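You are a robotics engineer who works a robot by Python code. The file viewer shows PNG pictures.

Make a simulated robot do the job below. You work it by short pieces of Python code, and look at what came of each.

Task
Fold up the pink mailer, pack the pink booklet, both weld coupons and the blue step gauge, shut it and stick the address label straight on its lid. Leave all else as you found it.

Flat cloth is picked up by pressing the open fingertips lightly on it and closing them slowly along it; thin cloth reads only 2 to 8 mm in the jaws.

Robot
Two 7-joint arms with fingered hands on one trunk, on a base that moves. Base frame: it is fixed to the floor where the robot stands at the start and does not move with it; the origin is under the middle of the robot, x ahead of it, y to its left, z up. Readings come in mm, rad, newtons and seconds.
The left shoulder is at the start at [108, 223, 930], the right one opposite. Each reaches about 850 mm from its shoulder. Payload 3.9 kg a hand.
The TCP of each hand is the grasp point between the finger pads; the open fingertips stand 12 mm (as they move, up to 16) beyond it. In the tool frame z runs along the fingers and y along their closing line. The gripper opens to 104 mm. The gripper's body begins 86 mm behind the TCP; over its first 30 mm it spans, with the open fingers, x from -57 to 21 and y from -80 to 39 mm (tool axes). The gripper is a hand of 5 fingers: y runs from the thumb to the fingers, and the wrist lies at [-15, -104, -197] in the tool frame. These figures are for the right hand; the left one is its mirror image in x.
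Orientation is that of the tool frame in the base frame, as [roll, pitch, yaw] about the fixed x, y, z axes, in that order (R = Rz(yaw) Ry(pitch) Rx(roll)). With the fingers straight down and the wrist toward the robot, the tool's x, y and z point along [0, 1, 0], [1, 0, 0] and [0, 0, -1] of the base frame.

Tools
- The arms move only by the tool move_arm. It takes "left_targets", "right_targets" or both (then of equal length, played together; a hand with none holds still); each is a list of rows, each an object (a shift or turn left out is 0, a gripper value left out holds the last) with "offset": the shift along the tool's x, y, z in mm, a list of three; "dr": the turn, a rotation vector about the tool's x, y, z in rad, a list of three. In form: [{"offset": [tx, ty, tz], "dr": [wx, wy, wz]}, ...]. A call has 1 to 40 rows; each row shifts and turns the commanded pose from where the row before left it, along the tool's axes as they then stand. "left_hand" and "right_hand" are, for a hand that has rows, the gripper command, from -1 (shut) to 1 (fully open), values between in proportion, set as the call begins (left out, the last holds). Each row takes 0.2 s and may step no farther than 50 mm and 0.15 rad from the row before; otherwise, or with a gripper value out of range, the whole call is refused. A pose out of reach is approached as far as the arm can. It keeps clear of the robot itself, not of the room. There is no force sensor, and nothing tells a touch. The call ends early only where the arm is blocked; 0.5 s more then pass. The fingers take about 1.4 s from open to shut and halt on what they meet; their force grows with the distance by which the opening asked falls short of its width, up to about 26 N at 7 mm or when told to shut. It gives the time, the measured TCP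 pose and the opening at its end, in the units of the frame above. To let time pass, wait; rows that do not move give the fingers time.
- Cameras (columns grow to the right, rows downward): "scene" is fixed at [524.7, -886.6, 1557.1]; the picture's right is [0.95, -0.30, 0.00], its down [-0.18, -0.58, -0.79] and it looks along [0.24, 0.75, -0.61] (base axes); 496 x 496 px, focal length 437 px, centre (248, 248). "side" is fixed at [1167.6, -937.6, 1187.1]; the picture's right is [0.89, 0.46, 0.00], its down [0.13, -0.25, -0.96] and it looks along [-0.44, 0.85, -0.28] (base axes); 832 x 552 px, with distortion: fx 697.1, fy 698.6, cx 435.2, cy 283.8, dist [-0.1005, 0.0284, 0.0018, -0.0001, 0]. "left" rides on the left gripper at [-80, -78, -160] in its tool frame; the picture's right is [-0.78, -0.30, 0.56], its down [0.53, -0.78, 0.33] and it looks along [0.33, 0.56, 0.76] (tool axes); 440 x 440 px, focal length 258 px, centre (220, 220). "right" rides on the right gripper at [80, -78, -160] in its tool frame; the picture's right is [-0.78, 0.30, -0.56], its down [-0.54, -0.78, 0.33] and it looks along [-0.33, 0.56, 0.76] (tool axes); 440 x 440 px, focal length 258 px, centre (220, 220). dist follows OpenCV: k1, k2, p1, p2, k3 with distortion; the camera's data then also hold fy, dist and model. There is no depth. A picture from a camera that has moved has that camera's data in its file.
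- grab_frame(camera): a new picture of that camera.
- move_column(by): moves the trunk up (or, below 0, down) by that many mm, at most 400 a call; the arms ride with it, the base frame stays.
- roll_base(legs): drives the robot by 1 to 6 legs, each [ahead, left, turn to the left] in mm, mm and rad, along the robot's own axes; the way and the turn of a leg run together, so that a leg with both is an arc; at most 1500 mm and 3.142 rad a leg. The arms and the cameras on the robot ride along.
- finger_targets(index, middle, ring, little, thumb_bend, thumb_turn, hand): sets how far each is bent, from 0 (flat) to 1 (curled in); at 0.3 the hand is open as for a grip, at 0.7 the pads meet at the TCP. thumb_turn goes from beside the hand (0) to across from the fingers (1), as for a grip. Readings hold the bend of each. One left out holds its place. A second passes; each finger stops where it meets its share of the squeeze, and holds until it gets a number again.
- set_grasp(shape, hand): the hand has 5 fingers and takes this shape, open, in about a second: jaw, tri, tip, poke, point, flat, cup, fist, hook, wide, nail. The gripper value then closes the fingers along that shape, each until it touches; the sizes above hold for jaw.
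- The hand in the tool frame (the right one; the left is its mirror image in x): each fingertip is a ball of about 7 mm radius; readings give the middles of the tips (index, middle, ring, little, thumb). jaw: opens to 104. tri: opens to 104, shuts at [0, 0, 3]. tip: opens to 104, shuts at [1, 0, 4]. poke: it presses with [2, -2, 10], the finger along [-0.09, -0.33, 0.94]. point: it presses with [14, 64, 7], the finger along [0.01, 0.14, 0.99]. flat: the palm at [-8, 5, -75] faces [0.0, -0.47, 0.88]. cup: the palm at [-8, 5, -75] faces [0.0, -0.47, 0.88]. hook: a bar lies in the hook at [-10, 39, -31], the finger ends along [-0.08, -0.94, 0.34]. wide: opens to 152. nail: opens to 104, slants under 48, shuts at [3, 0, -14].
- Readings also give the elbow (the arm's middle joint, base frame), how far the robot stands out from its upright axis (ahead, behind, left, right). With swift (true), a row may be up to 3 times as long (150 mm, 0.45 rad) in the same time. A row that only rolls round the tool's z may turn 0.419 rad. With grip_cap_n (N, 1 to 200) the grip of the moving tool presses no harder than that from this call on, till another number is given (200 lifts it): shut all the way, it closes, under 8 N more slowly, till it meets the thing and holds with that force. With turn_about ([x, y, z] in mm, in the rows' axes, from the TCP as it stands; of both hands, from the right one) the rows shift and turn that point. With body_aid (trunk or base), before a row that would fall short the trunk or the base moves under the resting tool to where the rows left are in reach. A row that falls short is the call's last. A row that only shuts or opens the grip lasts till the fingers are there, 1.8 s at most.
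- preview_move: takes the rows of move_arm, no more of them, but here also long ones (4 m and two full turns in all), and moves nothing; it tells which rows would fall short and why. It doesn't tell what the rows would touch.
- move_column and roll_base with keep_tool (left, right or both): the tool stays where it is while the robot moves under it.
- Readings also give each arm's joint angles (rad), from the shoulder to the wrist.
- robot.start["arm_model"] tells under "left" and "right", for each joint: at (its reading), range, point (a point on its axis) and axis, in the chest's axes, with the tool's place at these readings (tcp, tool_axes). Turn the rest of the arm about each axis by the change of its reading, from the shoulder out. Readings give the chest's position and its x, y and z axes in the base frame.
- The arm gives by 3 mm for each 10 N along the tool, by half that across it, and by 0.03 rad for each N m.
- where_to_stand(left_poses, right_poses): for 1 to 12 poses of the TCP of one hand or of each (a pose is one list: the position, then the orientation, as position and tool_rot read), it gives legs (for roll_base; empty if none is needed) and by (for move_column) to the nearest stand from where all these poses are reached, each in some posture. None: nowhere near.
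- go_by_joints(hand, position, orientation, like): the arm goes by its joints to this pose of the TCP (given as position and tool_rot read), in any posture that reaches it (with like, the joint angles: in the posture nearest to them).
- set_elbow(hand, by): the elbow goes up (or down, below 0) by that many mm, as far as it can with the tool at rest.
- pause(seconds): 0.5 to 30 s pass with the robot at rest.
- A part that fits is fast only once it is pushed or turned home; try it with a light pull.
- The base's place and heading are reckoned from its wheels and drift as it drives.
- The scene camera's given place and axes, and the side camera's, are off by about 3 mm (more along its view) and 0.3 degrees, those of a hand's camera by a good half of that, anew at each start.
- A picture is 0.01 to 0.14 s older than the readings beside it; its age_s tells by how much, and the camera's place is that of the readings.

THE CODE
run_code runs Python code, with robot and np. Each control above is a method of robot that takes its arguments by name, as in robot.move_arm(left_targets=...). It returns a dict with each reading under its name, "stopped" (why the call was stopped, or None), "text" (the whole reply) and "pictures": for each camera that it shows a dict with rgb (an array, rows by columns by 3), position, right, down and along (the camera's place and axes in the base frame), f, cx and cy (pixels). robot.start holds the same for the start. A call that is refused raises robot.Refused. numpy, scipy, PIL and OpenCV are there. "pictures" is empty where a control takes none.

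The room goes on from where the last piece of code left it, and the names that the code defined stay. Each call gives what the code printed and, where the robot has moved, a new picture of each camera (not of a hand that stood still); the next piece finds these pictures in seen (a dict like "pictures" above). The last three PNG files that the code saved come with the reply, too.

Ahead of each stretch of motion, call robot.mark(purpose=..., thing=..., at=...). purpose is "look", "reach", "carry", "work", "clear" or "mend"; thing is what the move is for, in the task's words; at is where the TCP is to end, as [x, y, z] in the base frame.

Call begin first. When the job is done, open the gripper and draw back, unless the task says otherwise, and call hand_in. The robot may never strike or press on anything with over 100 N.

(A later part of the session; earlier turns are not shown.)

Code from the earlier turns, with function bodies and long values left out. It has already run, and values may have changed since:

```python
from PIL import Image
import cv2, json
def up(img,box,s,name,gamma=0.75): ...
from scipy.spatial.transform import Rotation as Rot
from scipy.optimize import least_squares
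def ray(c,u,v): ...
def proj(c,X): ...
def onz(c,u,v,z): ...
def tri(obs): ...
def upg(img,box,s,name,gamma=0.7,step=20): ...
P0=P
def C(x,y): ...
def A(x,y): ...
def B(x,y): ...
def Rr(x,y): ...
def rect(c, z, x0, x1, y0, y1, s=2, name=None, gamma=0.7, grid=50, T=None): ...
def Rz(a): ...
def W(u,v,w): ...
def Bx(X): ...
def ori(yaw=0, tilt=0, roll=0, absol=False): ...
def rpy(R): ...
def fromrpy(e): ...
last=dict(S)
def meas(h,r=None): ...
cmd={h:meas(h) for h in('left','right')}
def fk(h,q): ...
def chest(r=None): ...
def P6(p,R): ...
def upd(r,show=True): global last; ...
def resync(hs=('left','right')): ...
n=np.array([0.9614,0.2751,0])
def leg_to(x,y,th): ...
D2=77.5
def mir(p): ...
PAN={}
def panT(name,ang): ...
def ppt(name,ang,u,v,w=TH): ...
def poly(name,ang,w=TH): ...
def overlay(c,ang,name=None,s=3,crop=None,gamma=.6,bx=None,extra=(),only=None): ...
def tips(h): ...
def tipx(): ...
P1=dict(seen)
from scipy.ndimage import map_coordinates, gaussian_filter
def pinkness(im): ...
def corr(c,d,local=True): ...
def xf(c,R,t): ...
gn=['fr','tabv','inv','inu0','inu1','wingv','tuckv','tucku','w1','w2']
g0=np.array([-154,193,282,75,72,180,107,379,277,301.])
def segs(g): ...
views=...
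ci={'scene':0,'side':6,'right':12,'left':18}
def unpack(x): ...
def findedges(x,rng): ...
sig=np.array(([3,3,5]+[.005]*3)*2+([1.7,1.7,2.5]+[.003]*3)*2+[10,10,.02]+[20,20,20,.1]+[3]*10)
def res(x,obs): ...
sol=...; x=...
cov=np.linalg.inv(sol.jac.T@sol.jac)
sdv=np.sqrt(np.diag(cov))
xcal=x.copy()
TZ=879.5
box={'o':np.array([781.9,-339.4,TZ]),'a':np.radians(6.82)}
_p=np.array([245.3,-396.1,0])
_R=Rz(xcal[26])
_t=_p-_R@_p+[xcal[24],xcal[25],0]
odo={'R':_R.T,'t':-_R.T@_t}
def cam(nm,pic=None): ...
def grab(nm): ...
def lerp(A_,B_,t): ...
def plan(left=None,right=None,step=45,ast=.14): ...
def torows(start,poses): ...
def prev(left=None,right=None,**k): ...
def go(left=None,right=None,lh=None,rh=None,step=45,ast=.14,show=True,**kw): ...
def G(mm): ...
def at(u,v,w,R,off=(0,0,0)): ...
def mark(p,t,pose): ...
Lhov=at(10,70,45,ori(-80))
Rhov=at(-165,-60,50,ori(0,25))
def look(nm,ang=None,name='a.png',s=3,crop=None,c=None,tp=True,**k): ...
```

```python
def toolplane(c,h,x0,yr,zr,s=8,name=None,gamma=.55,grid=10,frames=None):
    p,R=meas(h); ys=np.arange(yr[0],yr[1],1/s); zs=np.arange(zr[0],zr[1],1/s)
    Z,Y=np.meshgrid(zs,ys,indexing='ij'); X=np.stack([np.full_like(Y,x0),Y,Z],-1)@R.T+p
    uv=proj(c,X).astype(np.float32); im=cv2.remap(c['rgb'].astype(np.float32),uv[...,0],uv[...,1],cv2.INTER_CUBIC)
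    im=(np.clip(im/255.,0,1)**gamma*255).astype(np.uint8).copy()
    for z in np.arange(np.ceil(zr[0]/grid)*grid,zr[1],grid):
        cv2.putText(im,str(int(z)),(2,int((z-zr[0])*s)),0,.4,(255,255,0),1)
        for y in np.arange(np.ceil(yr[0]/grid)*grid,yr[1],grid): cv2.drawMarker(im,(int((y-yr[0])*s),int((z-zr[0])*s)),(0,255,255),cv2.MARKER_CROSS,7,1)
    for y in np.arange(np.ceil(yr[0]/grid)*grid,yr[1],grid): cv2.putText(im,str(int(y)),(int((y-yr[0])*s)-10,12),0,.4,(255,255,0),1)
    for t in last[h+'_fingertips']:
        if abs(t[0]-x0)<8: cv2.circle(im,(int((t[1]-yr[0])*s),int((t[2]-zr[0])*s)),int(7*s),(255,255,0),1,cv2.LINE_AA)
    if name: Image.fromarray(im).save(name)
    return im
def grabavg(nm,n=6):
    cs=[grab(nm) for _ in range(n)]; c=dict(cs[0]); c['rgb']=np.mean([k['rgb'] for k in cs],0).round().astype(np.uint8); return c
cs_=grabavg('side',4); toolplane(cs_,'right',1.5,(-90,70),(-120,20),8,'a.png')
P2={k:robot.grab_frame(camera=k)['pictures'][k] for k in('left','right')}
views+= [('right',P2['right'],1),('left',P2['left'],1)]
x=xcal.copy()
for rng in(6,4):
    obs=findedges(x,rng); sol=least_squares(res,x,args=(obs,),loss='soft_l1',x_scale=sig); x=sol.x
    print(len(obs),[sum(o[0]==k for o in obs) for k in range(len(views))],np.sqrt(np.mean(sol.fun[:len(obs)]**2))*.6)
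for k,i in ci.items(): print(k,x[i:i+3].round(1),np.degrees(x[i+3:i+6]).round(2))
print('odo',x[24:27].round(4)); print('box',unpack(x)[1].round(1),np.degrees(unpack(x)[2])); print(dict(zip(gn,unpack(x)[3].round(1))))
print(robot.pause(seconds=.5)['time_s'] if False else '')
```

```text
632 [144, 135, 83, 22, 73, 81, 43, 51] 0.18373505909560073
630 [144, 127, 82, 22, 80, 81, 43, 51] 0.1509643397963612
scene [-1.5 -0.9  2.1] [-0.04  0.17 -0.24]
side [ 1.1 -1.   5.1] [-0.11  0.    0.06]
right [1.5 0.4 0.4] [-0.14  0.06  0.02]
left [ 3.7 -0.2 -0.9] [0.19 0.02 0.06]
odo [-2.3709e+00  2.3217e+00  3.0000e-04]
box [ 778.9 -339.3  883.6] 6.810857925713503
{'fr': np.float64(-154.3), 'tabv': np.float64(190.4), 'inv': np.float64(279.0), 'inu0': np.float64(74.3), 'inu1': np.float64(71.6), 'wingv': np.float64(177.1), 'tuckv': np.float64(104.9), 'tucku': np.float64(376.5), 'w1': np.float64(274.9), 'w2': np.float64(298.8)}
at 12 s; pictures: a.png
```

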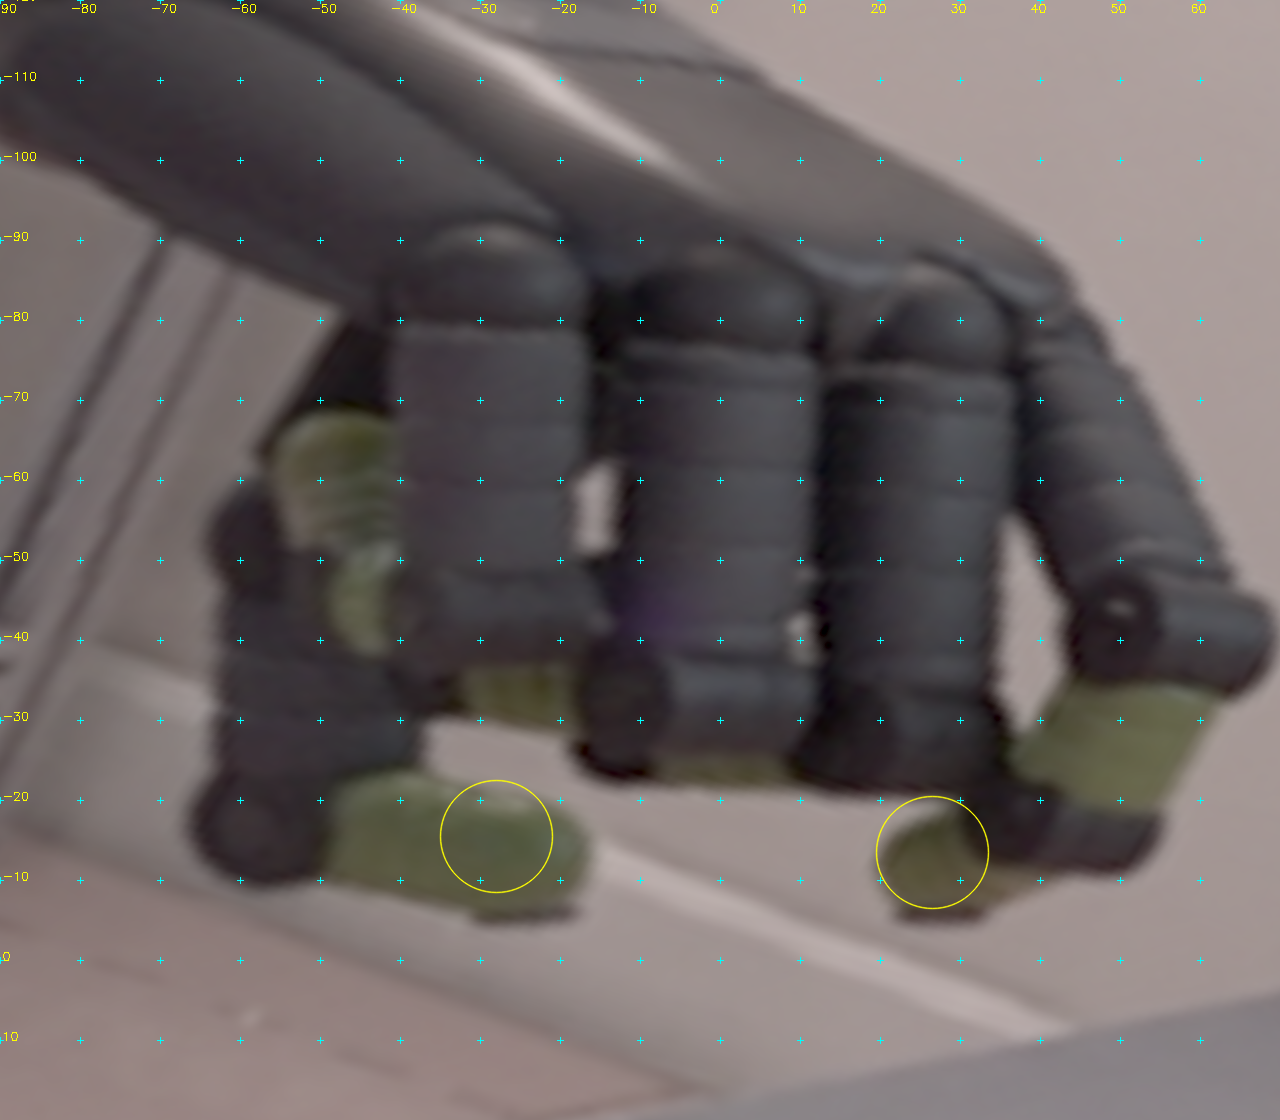

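```python
xcal=(xcal+x)/2
_c,_o,_a,_g=unpack(xcal); _R=Rz(xcal[26]); _t=_p-_R@_p+[xcal[24],xcal[25],0]; odo={'R':_R.T,'t':-_R.T@_t}
print(odo['R']@_o+odo['t'])
NAIL=np.array([1.2,-19.5,-5.3])
Rs=ori(0,-2)
Rpre=at(-163,-55,0,Rs,NAIL)
mark('reach','pink mailer',Rpre)
upd(robot.finger_targets(hand='right',index=0.93),False); print(last['right_fingertips'],last['right_bend'])
go([at(10,70,22,ori(-80)),at(10,70,12.5,ori(-80))],[at(-166,-55,12,Rs,NAIL),Rpre],step=[25,5])
print(last['right_fingertips'],last['right_bend']); print(last['left_fingertips'])
print(Bx(tips('left')).round(1)); print(Bx(tips('right')).round(1))
look('side',None,'a.png',6,(130,260,380,440),tp=False); look('right',{},'b.png',6,(100,200,300,400));
```

```text
[ 781.58510396 -340.61705636  882.4927738 ]
[[4.8, -13.2, -45.1], [-8.8, -3.1, -46.4], [-24.6, -7.6, -55.0], [-37.1, -9.3, -61.9], [1.2, -27.9, -15.5]] [0.92, 0.93, 0.95, 0.96, 0.43, 1.0]
t 15.5 stopped: None
left box [10.7 68.5 14.6] err(box) [ 0.7 -1.5  2.1] rot 0.3 w 58.6 q [ 1.38  0.49 -1.46  1.24  1.83 -1.01 -0.8 ] elb [ 508.   -5. 1116.]
right box [-142.9  -55.9   -6.4] err(box) [ 0.8  0.3 -0.4] rot 0.3 w 18.6 q [ 1.66  0.47 -2.02  2.16 -2.39  1.34 -1.23] elb [ 603. -715. 1192.]
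[[3.6, -13.5, -44.9], [-8.8, -3.1, -46.4], [-24.6, -7.6, -55.0], [-37.1, -9.3, -61.9], [1.2, -27.9, -15.5]] [0.93, 0.93, 0.95, 0.96, 0.43, 1.0]
[[-6.0, 35.5, 4.6], [10.7, 36.5, 4.5], [26.6, 37.8, -0.2], [42.8, 40.5, -11.6], [-0.1, -38.0, 2.4]]
[[ 11.   32.5  10.2]
 [ 27.6  34.4  10.3]
 [ 43.5  36.   15. ]
 [ 59.9  36.2  26.4]
 [  4.  105.9  12. ]]
[[-154.7  -52.4   39. ]
 [-144.3  -64.9   40.1]
 [-148.5  -80.7   48.8]
 [-150.   -93.2   55.7]
 [-170.2  -54.7   10.1]]
at 16 s; pictures: scene, right, left, side, a.png, b.png
```

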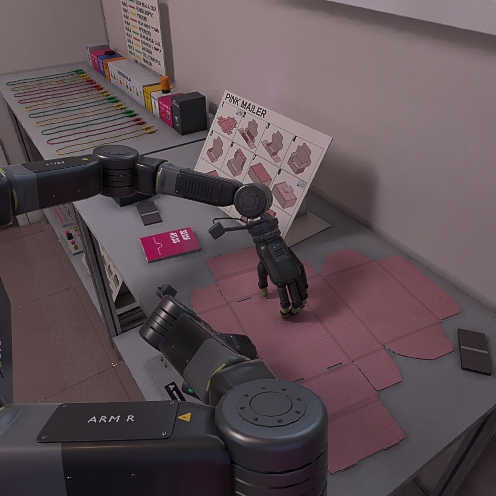

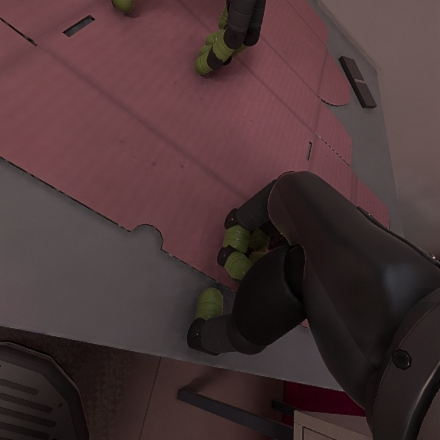

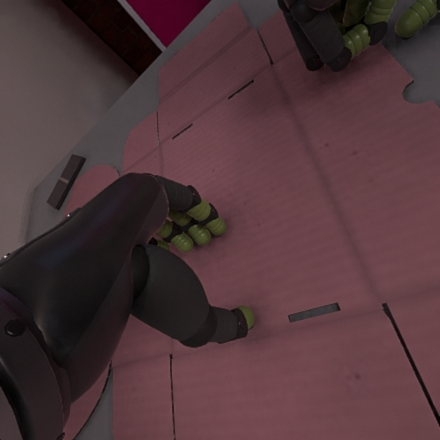

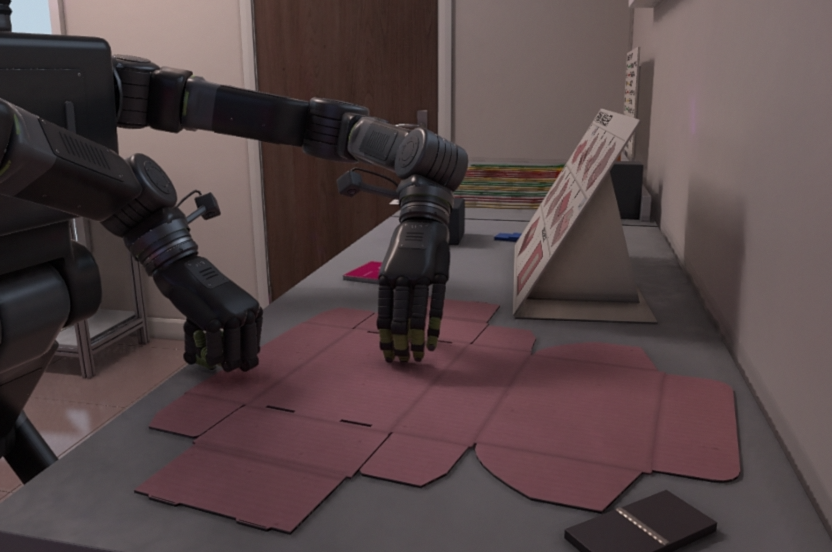

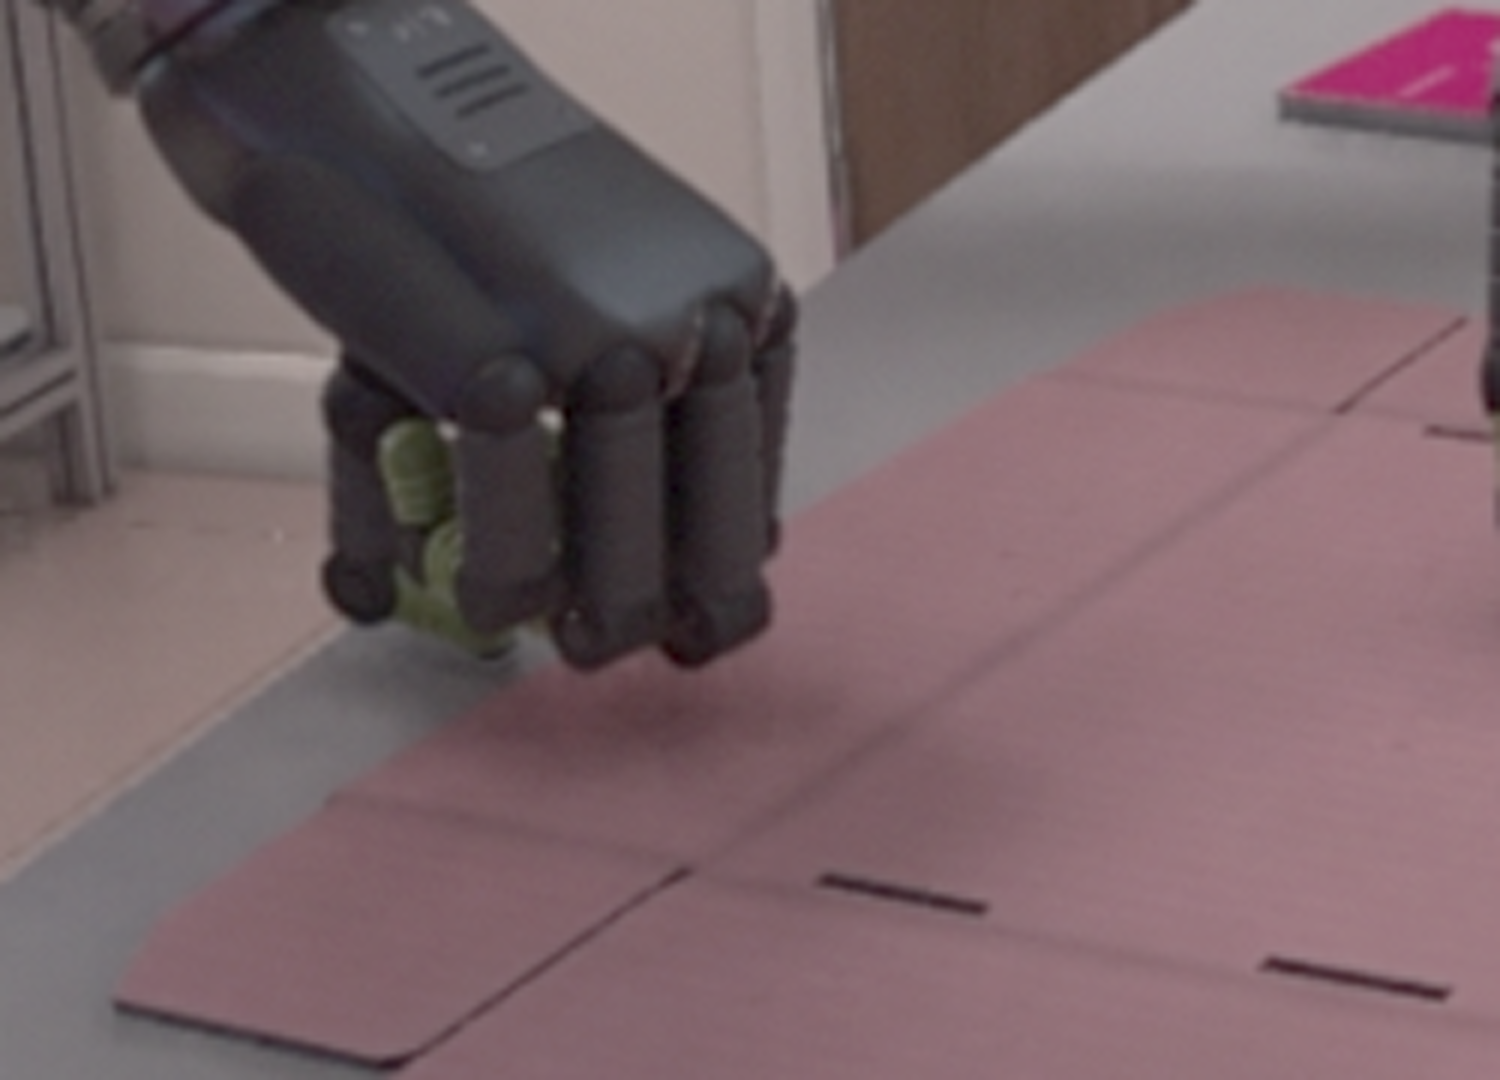

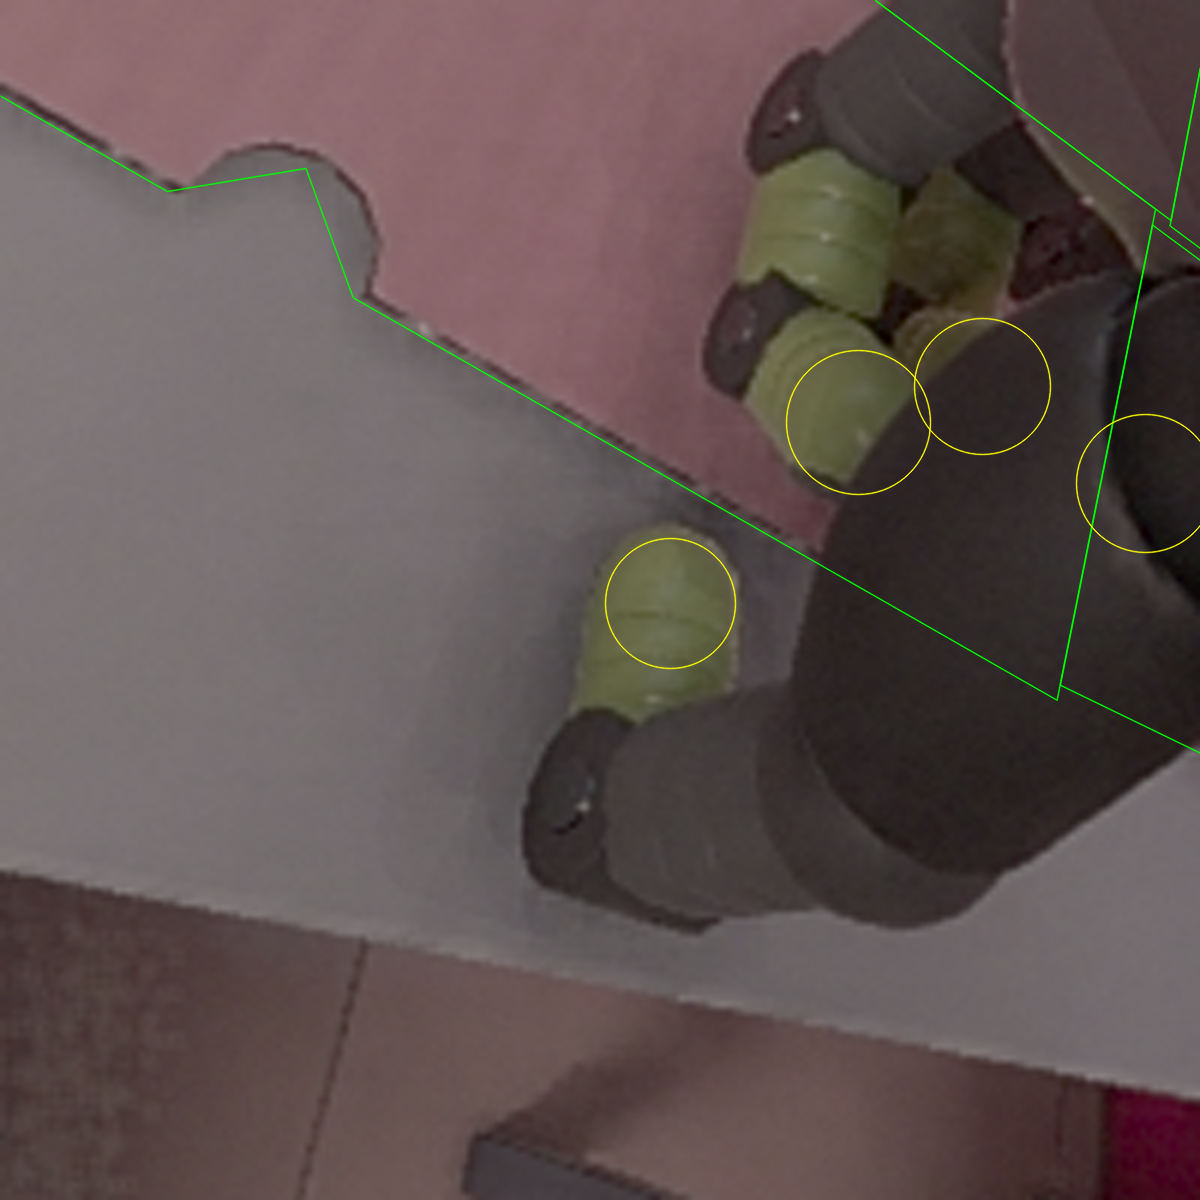

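```python
def err(h): return (meas(h)[0]-cmd[h][0])@Rz(box['a'])
mark('work','pink mailer',at(-143,-55,-2,Rs,NAIL))
w_=-2.0
go(right=[at(-162,-55,w_,Rs,NAIL)],show=False); print(err('right').round(1),last['right_fingertips'][4])
if err('right')[2]<0.4:
    w_=-3.5; go(right=[at(-161,-55,w_,Rs,NAIL)],show=False); print(err('right').round(1),last['right_fingertips'][4])
go(right=[at(-146,-55,w_,Rs,NAIL)],step=4)
print(last['right_fingertips'][4])
look('side',None,'a.png',6,(130,260,380,440),tp=False); look('right',{},'b.png',6,(100,200,300,400));look('left',{},'c.png',5,(240,0,440,200));
```

```text
[-0.5 -0.1  1.2] [1.2, -27.9, -15.5]
t 17.6 stopped: None
left box [10.9 68.5 14.6] err(box) [ 0.9 -1.5  2.1] rot 0.2 w 48.4 q [ 1.38  0.49 -1.46  1.24  1.83 -1.01 -0.8 ] elb [ 509.   -4. 1115.]
right box [-127.4  -57.1   -7. ] err(box) [-0.7 -0.9  1. ] rot 0.3 w 19.3 q [ 1.67  0.47 -2.02  2.1  -2.38  1.3  -1.27] elb [ 601. -713. 1193.]
[0.8, -28.3, -15.1]
at 18 s; pictures: scene, right, left, side, a.png, b.png, c.png
```

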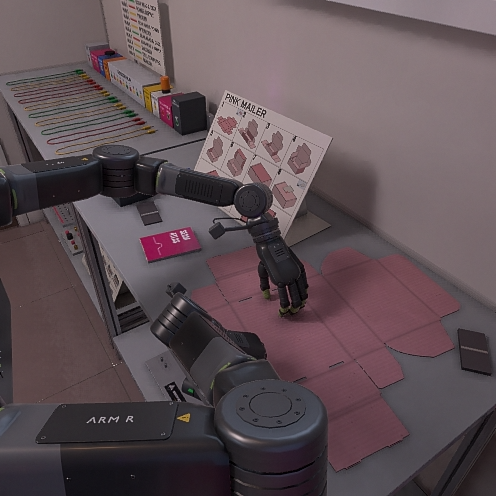

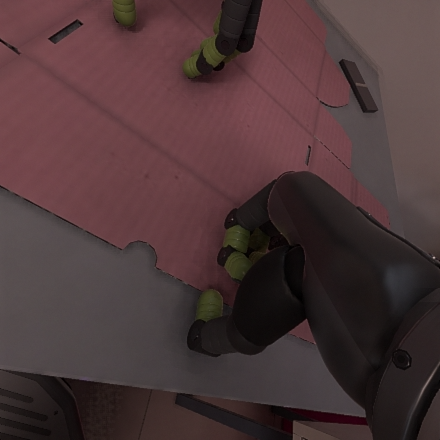

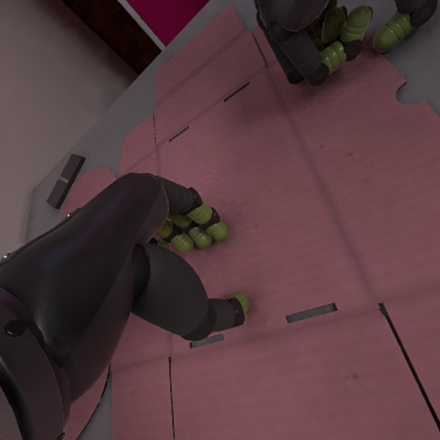

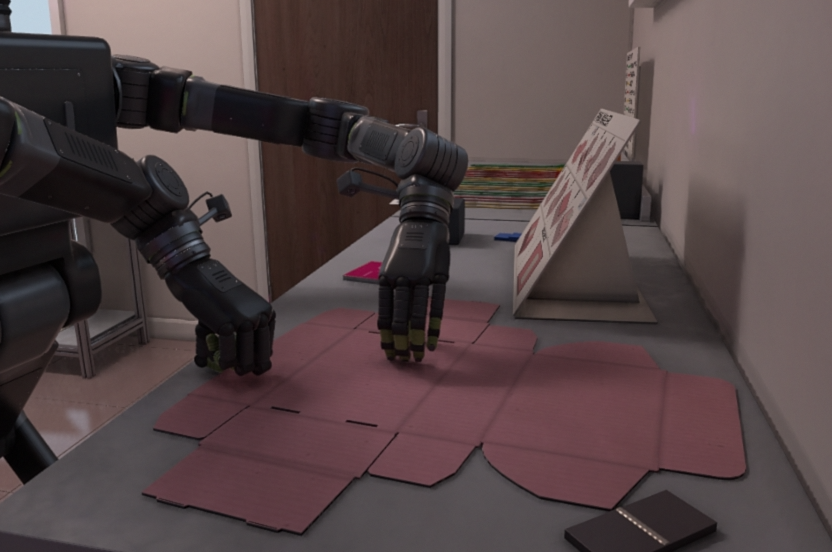

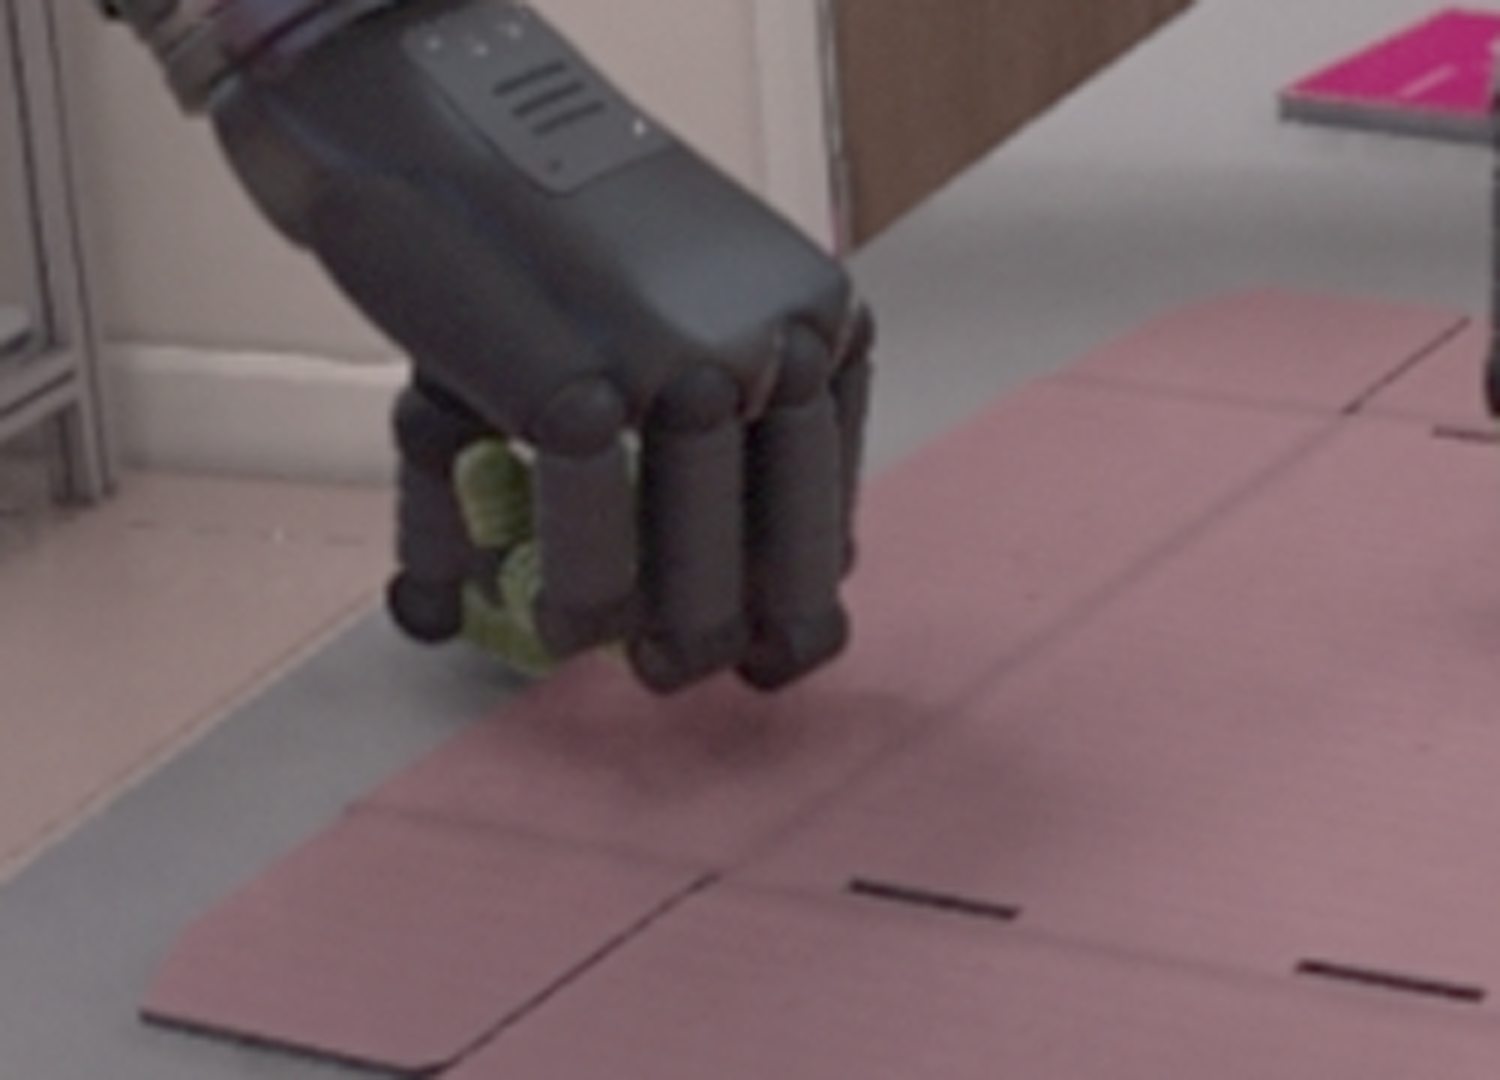

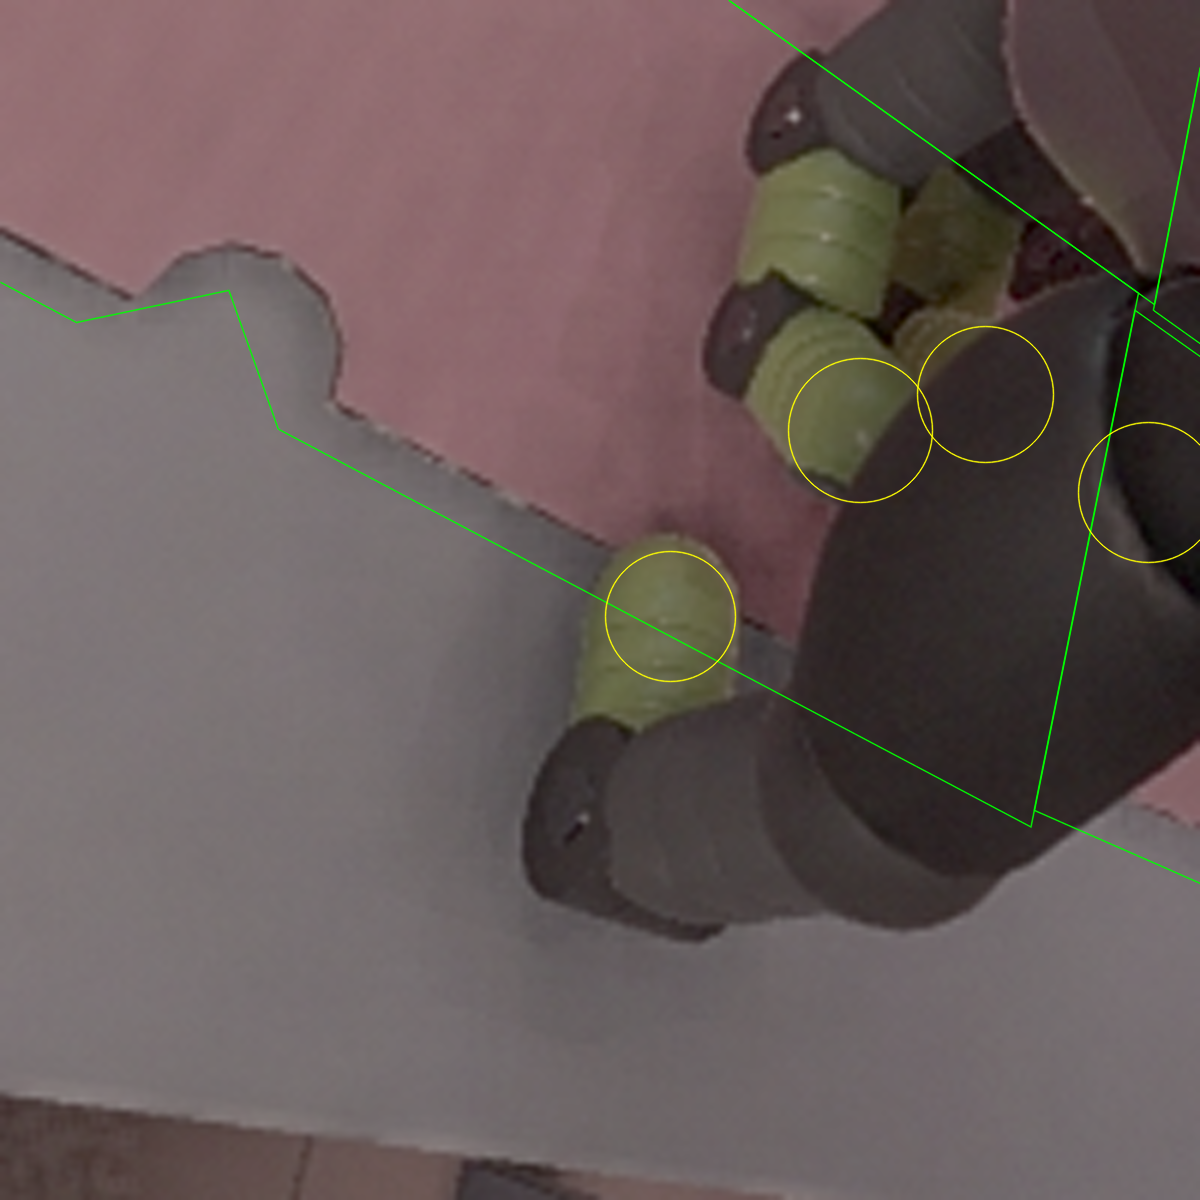

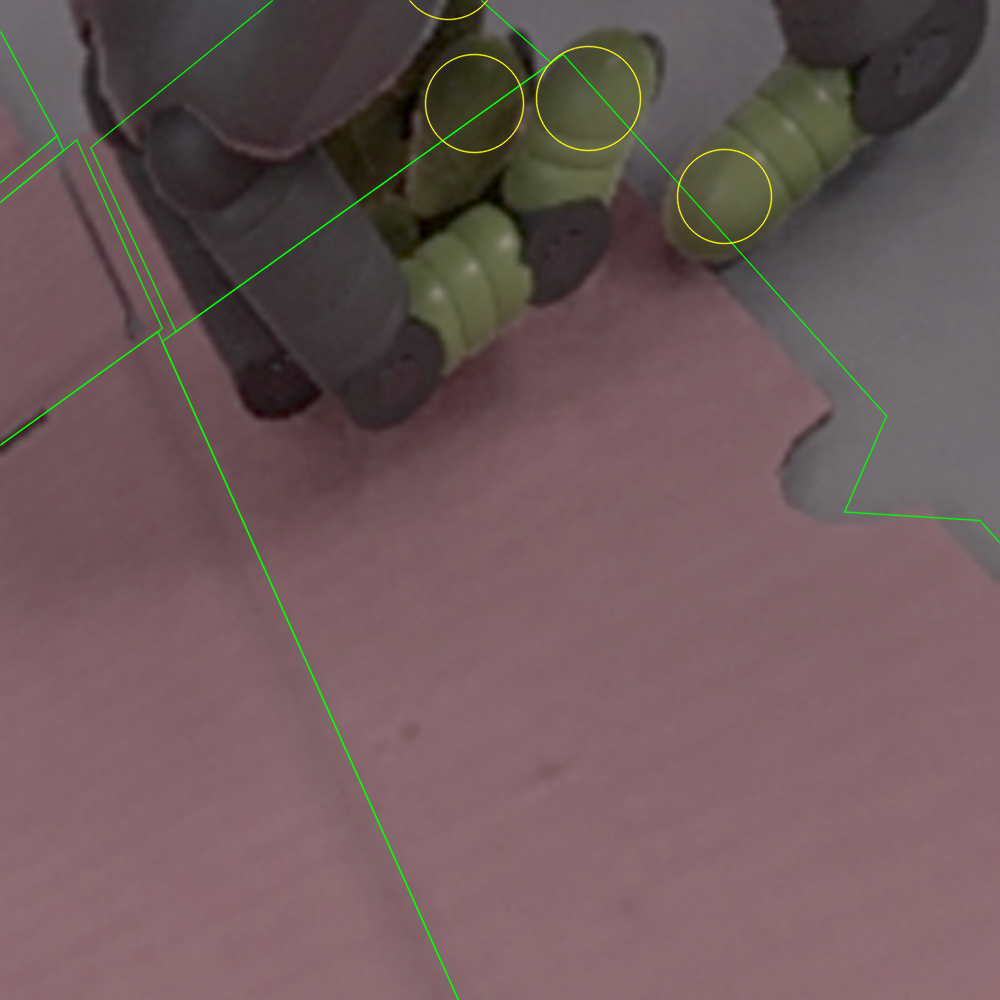

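```python
print(last['left_fingertips'],last['left_bend'])
mark('work','pink mailer',at(-144,-55,12,Rs,NAIL))
go(right=[at(-145.6,-55,4,Rs,NAIL),at(-144,-55,12,Rs,NAIL)],step=5)
print(last['right_fingertips'][4]);print(last['left_fingertips'],last['left_bend'])
look('side',{},'a.png',6,(130,260,380,440),tp=False); look('right',{},'b.png',6,(100,200,300,400));look('left',{},'c.png',5,(240,0,440,200));
```

```text
[[-5.7, 31.7, 4.4], [10.1, 33.5, 3.6], [26.6, 37.8, -0.2], [42.8, 40.5, -11.6], [-0.2, -28.2, 1.9]] [0.52, 0.49, 0.47, 0.47, 0.54, 1.0]
t 18.7 stopped: None
left box [10.9 68.1 14.5] err(box) [ 0.9 -1.9  2. ] rot 0.1 w 56.2 q [ 1.38  0.49 -1.46  1.24  1.83 -1.01 -0.79] elb [ 512.   -6. 1117.]
right box [-124.3  -56.2    6.5] err(box) [ 0.4 -0.   0.5] rot 0.2 w 18.9 q [ 1.69  0.48 -2.    2.11 -2.34  1.31 -1.29] elb [ 603. -716. 1200.]
[1.0, -28.3, -15.1]
[[-5.8, 36.0, 4.5], [10.9, 36.2, 2.9], [26.6, 37.8, -0.2], [42.8, 40.5, -11.6], [-0.2, -35.1, 2.8]] [0.48, 0.48, 0.47, 0.47, 0.49, 1.0]
at 19 s; pictures: scene, right, left, side, a.png, b.png, c.png
```

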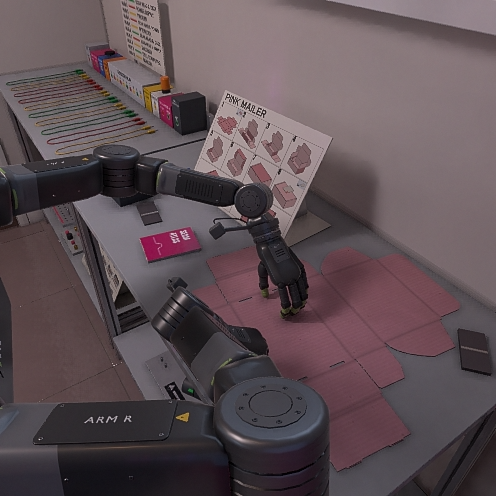

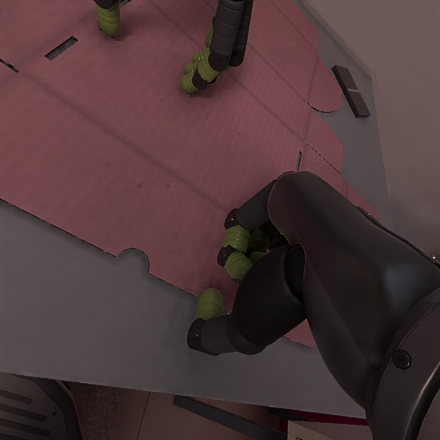

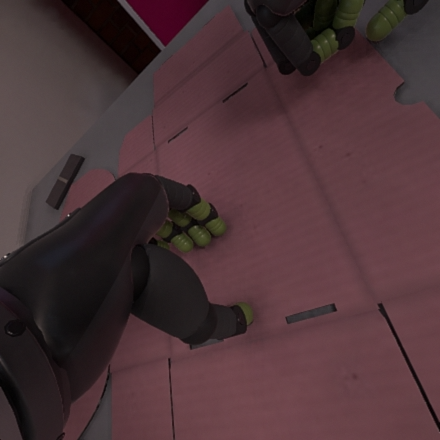

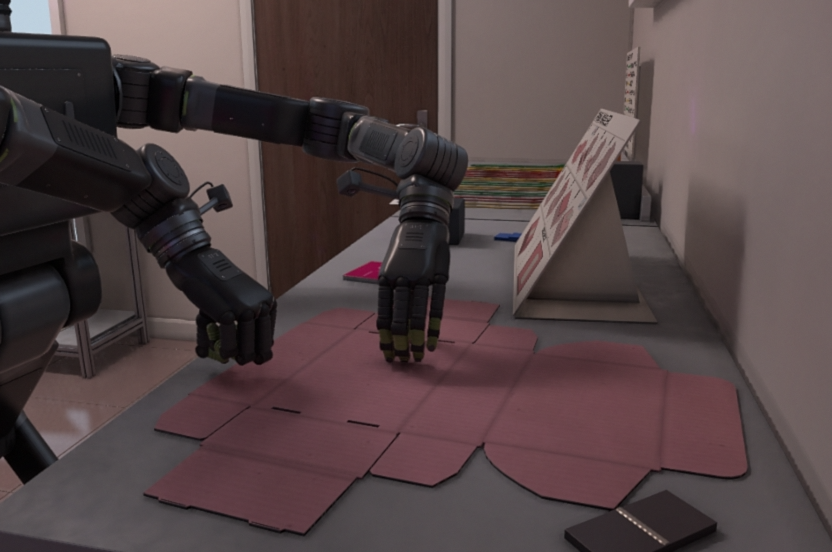

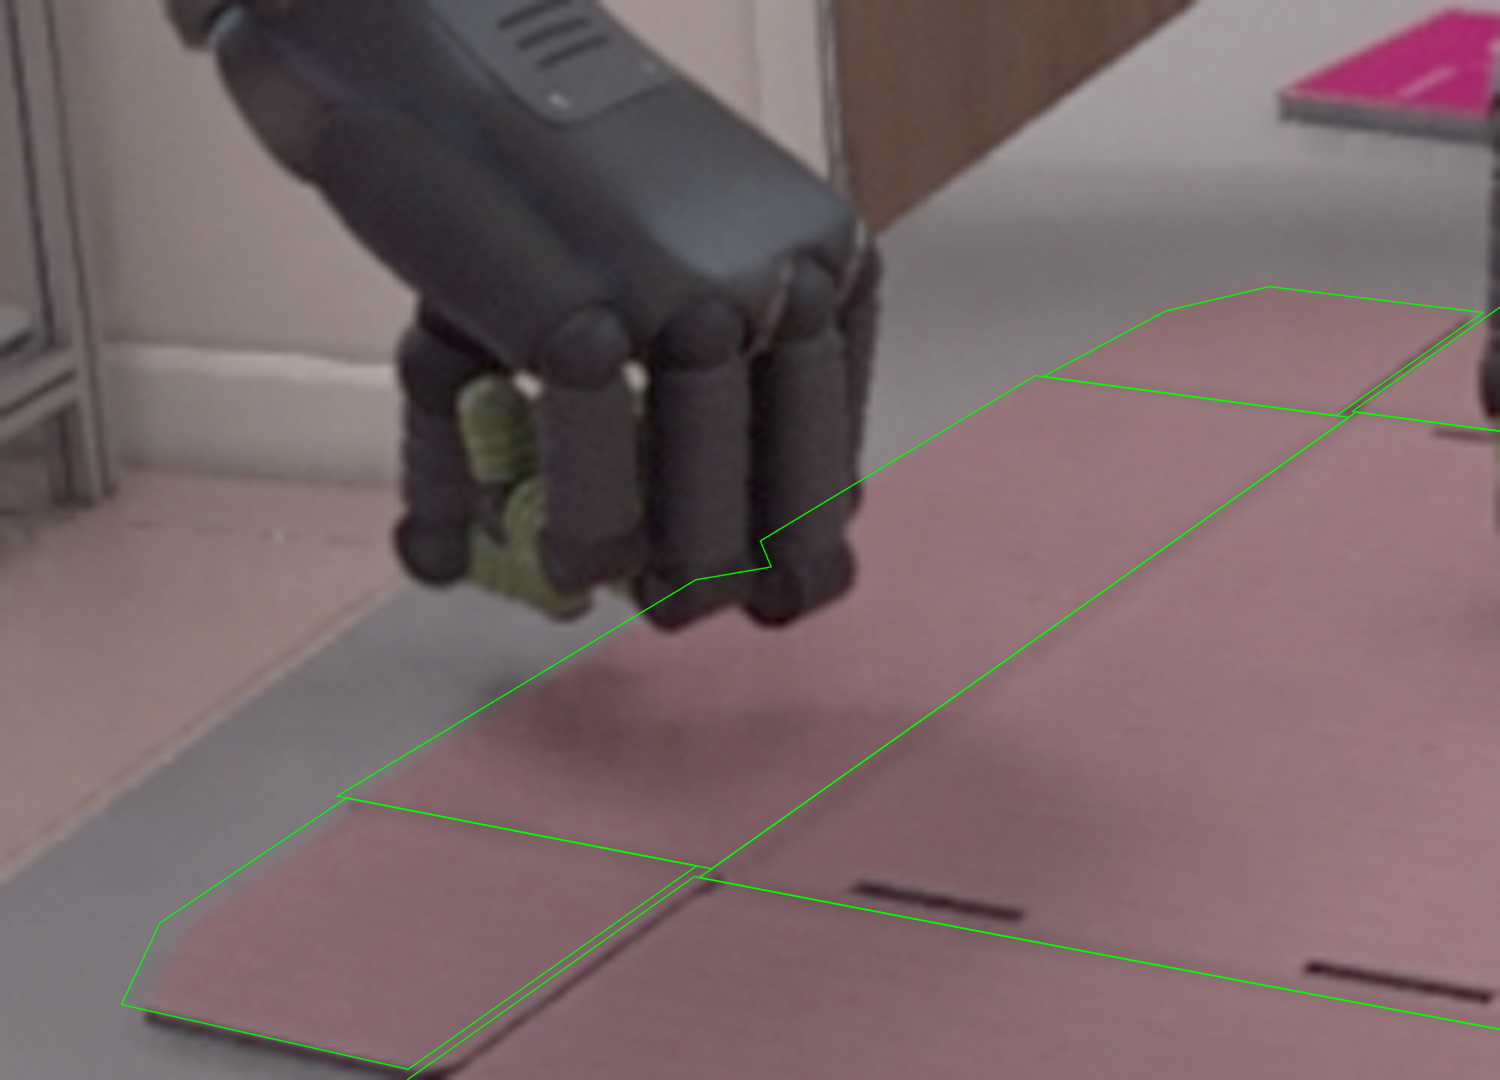

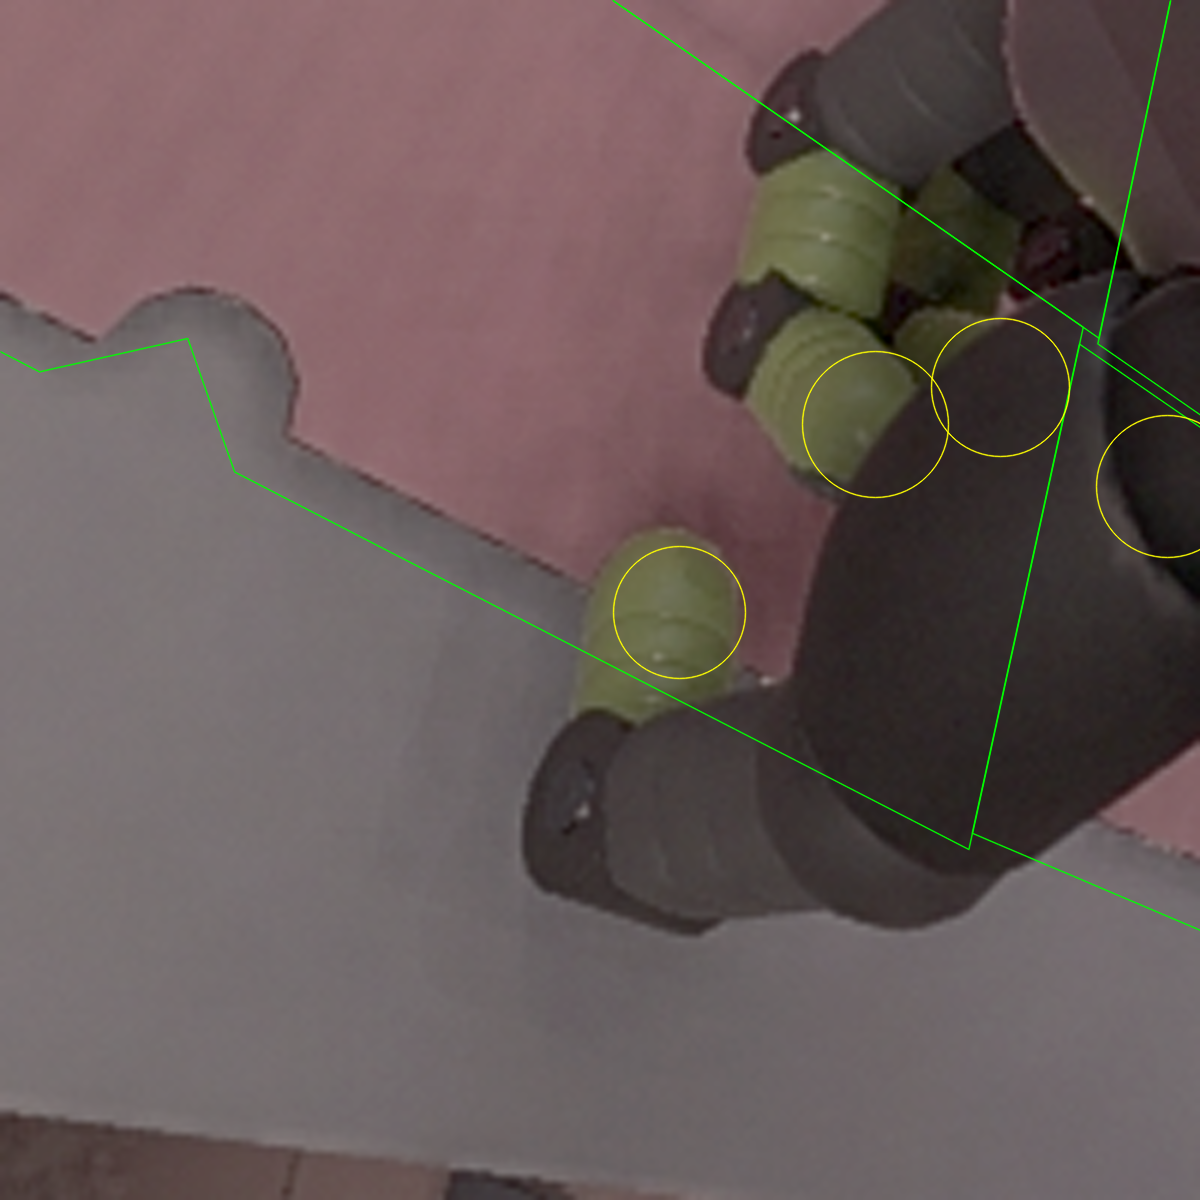

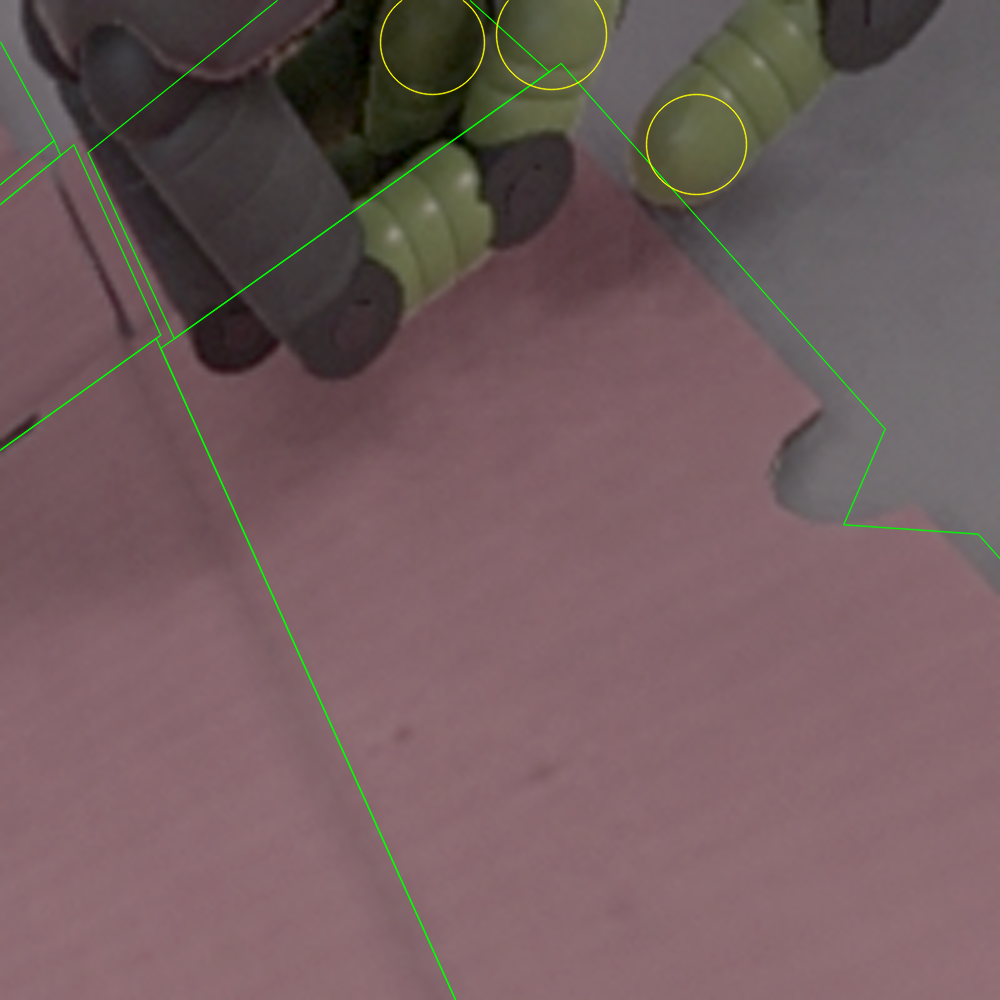

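```python
gcal=unpack(xcal)[3]
def fitflat(cams,bx,rngs=(9,6,4)):
    Pp,Dd=segs(gcal); x=np.array([bx['o'][0],bx['o'][1],bx['a']]); z=882.4
    pk=[(gaussian_filter(pinkness(c['rgb']),.5),gaussian_filter(c['rgb'].astype(float).mean(2),.5)) for c in cams]
    for rng in rngs:
        obs=[]
        for vi,c in enumerate(cams):
            H,Wd=pk[vi][0].shape; X=Pp@Rz(x[2]).T+[x[0],x[1],z]; uv=proj(c,X); uv2=proj(c,X+Dd@Rz(x[2]).T)
            for i in range(len(X)):
                if (X[i]-c['position'])@c['along']<50 or not(10<uv[i,0]<Wd-10 and 10<uv[i,1]<H-10): continue
                t=uv2[i]-uv[i]; t/=np.linalg.norm(t); nn=np.array([-t[1],t[0]]); ss=np.arange(-rng,rng+.01,.25)
                q=uv[i]+ss[:,None]*nn; pr=map_coordinates(pk[vi][0],[q[:,1],q[:,0]],order=1); lu=map_coordinates(pk[vi][1],[q[:,1],q[:,0]],order=1)
                lo,hi=sorted([pr[:3].mean(),pr[-3:].mean()])
                if hi-lo<14 or min(lu[:3].mean(),lu[-3:].mean())<50: continue
                m=(lo+hi)/2; j=np.where(np.diff(np.sign(pr-m))!=0)[0]
                if len(j)!=1: continue
                j=j[0]; obs.append((vi,i,uv[i]+(ss[j]+.25*(m-pr[j])/(pr[j+1]-pr[j]))*nn,nn))
        def f(x):
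            UV=[proj(c,Pp@Rz(x[2]).T+[x[0],x[1],z]) for c in cams]; return [(UV[vi][i]-q)@nn for vi,i,q,nn in obs]
        s=least_squares(f,x,loss='soft_l1',x_scale=[1,1,.005]); x=s.x
    print('fit',len(obs),x[:2].round(1),np.degrees(x[2]).round(2),np.sqrt(np.mean(s.fun**2)).round(2))
    return {'o':np.array([x[0],x[1],TZ]),'a':x[2]}
TZ=880.3
cs_,cr_,cl_,cc_=grab('side'),grab('right'),grab('left'),grab('scene')
for cs in([cs_],[cr_],[cl_],[cc_]): fitflat(cs,{'o':box['o']+[6,0,0],'a':box['a']+.01})
box=fitflat([cs_,cr_,cl_,cc_],{'o':box['o']+[6,0,0],'a':box['a']+.01})
Tt=((0,0),np.radians(15.97))
ims=[rect(c,TZ,400,480,-900,-200,2,T=Tt,grid=20) for c in(cam('side',P0['side']),cam('scene',P0['scene']),cam('right',P1['right']),cam('right',P2['right']),cr_)]
Image.fromarray(np.vstack(ims)).save('a.png')
c=cam('right',P1['right']); 
for uv in[(133,402),(195,428)]: X=onz(c,*uv,20); print(X.round(),X@n,X@[-.2751,.9614,0])
```

```text
fit 96 [ 785.9 -339.2] 7.89 0.22
fit 35 [ 787.  -338.9] 8.01 0.15
fit 38 [ 785.7 -344.7] 8.25 0.23
fit 104 [ 786.1 -339.4] 7.93 0.09
fit 275 [ 786.2 -339.4] 7.93 0.54
[ 572. -884.   20.] 306.36228587782557 -1007.0799486900644
[  592. -1212.    20.] 235.480768709731 -1328.2534223032126
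at 19 s; pictures: a.png
```

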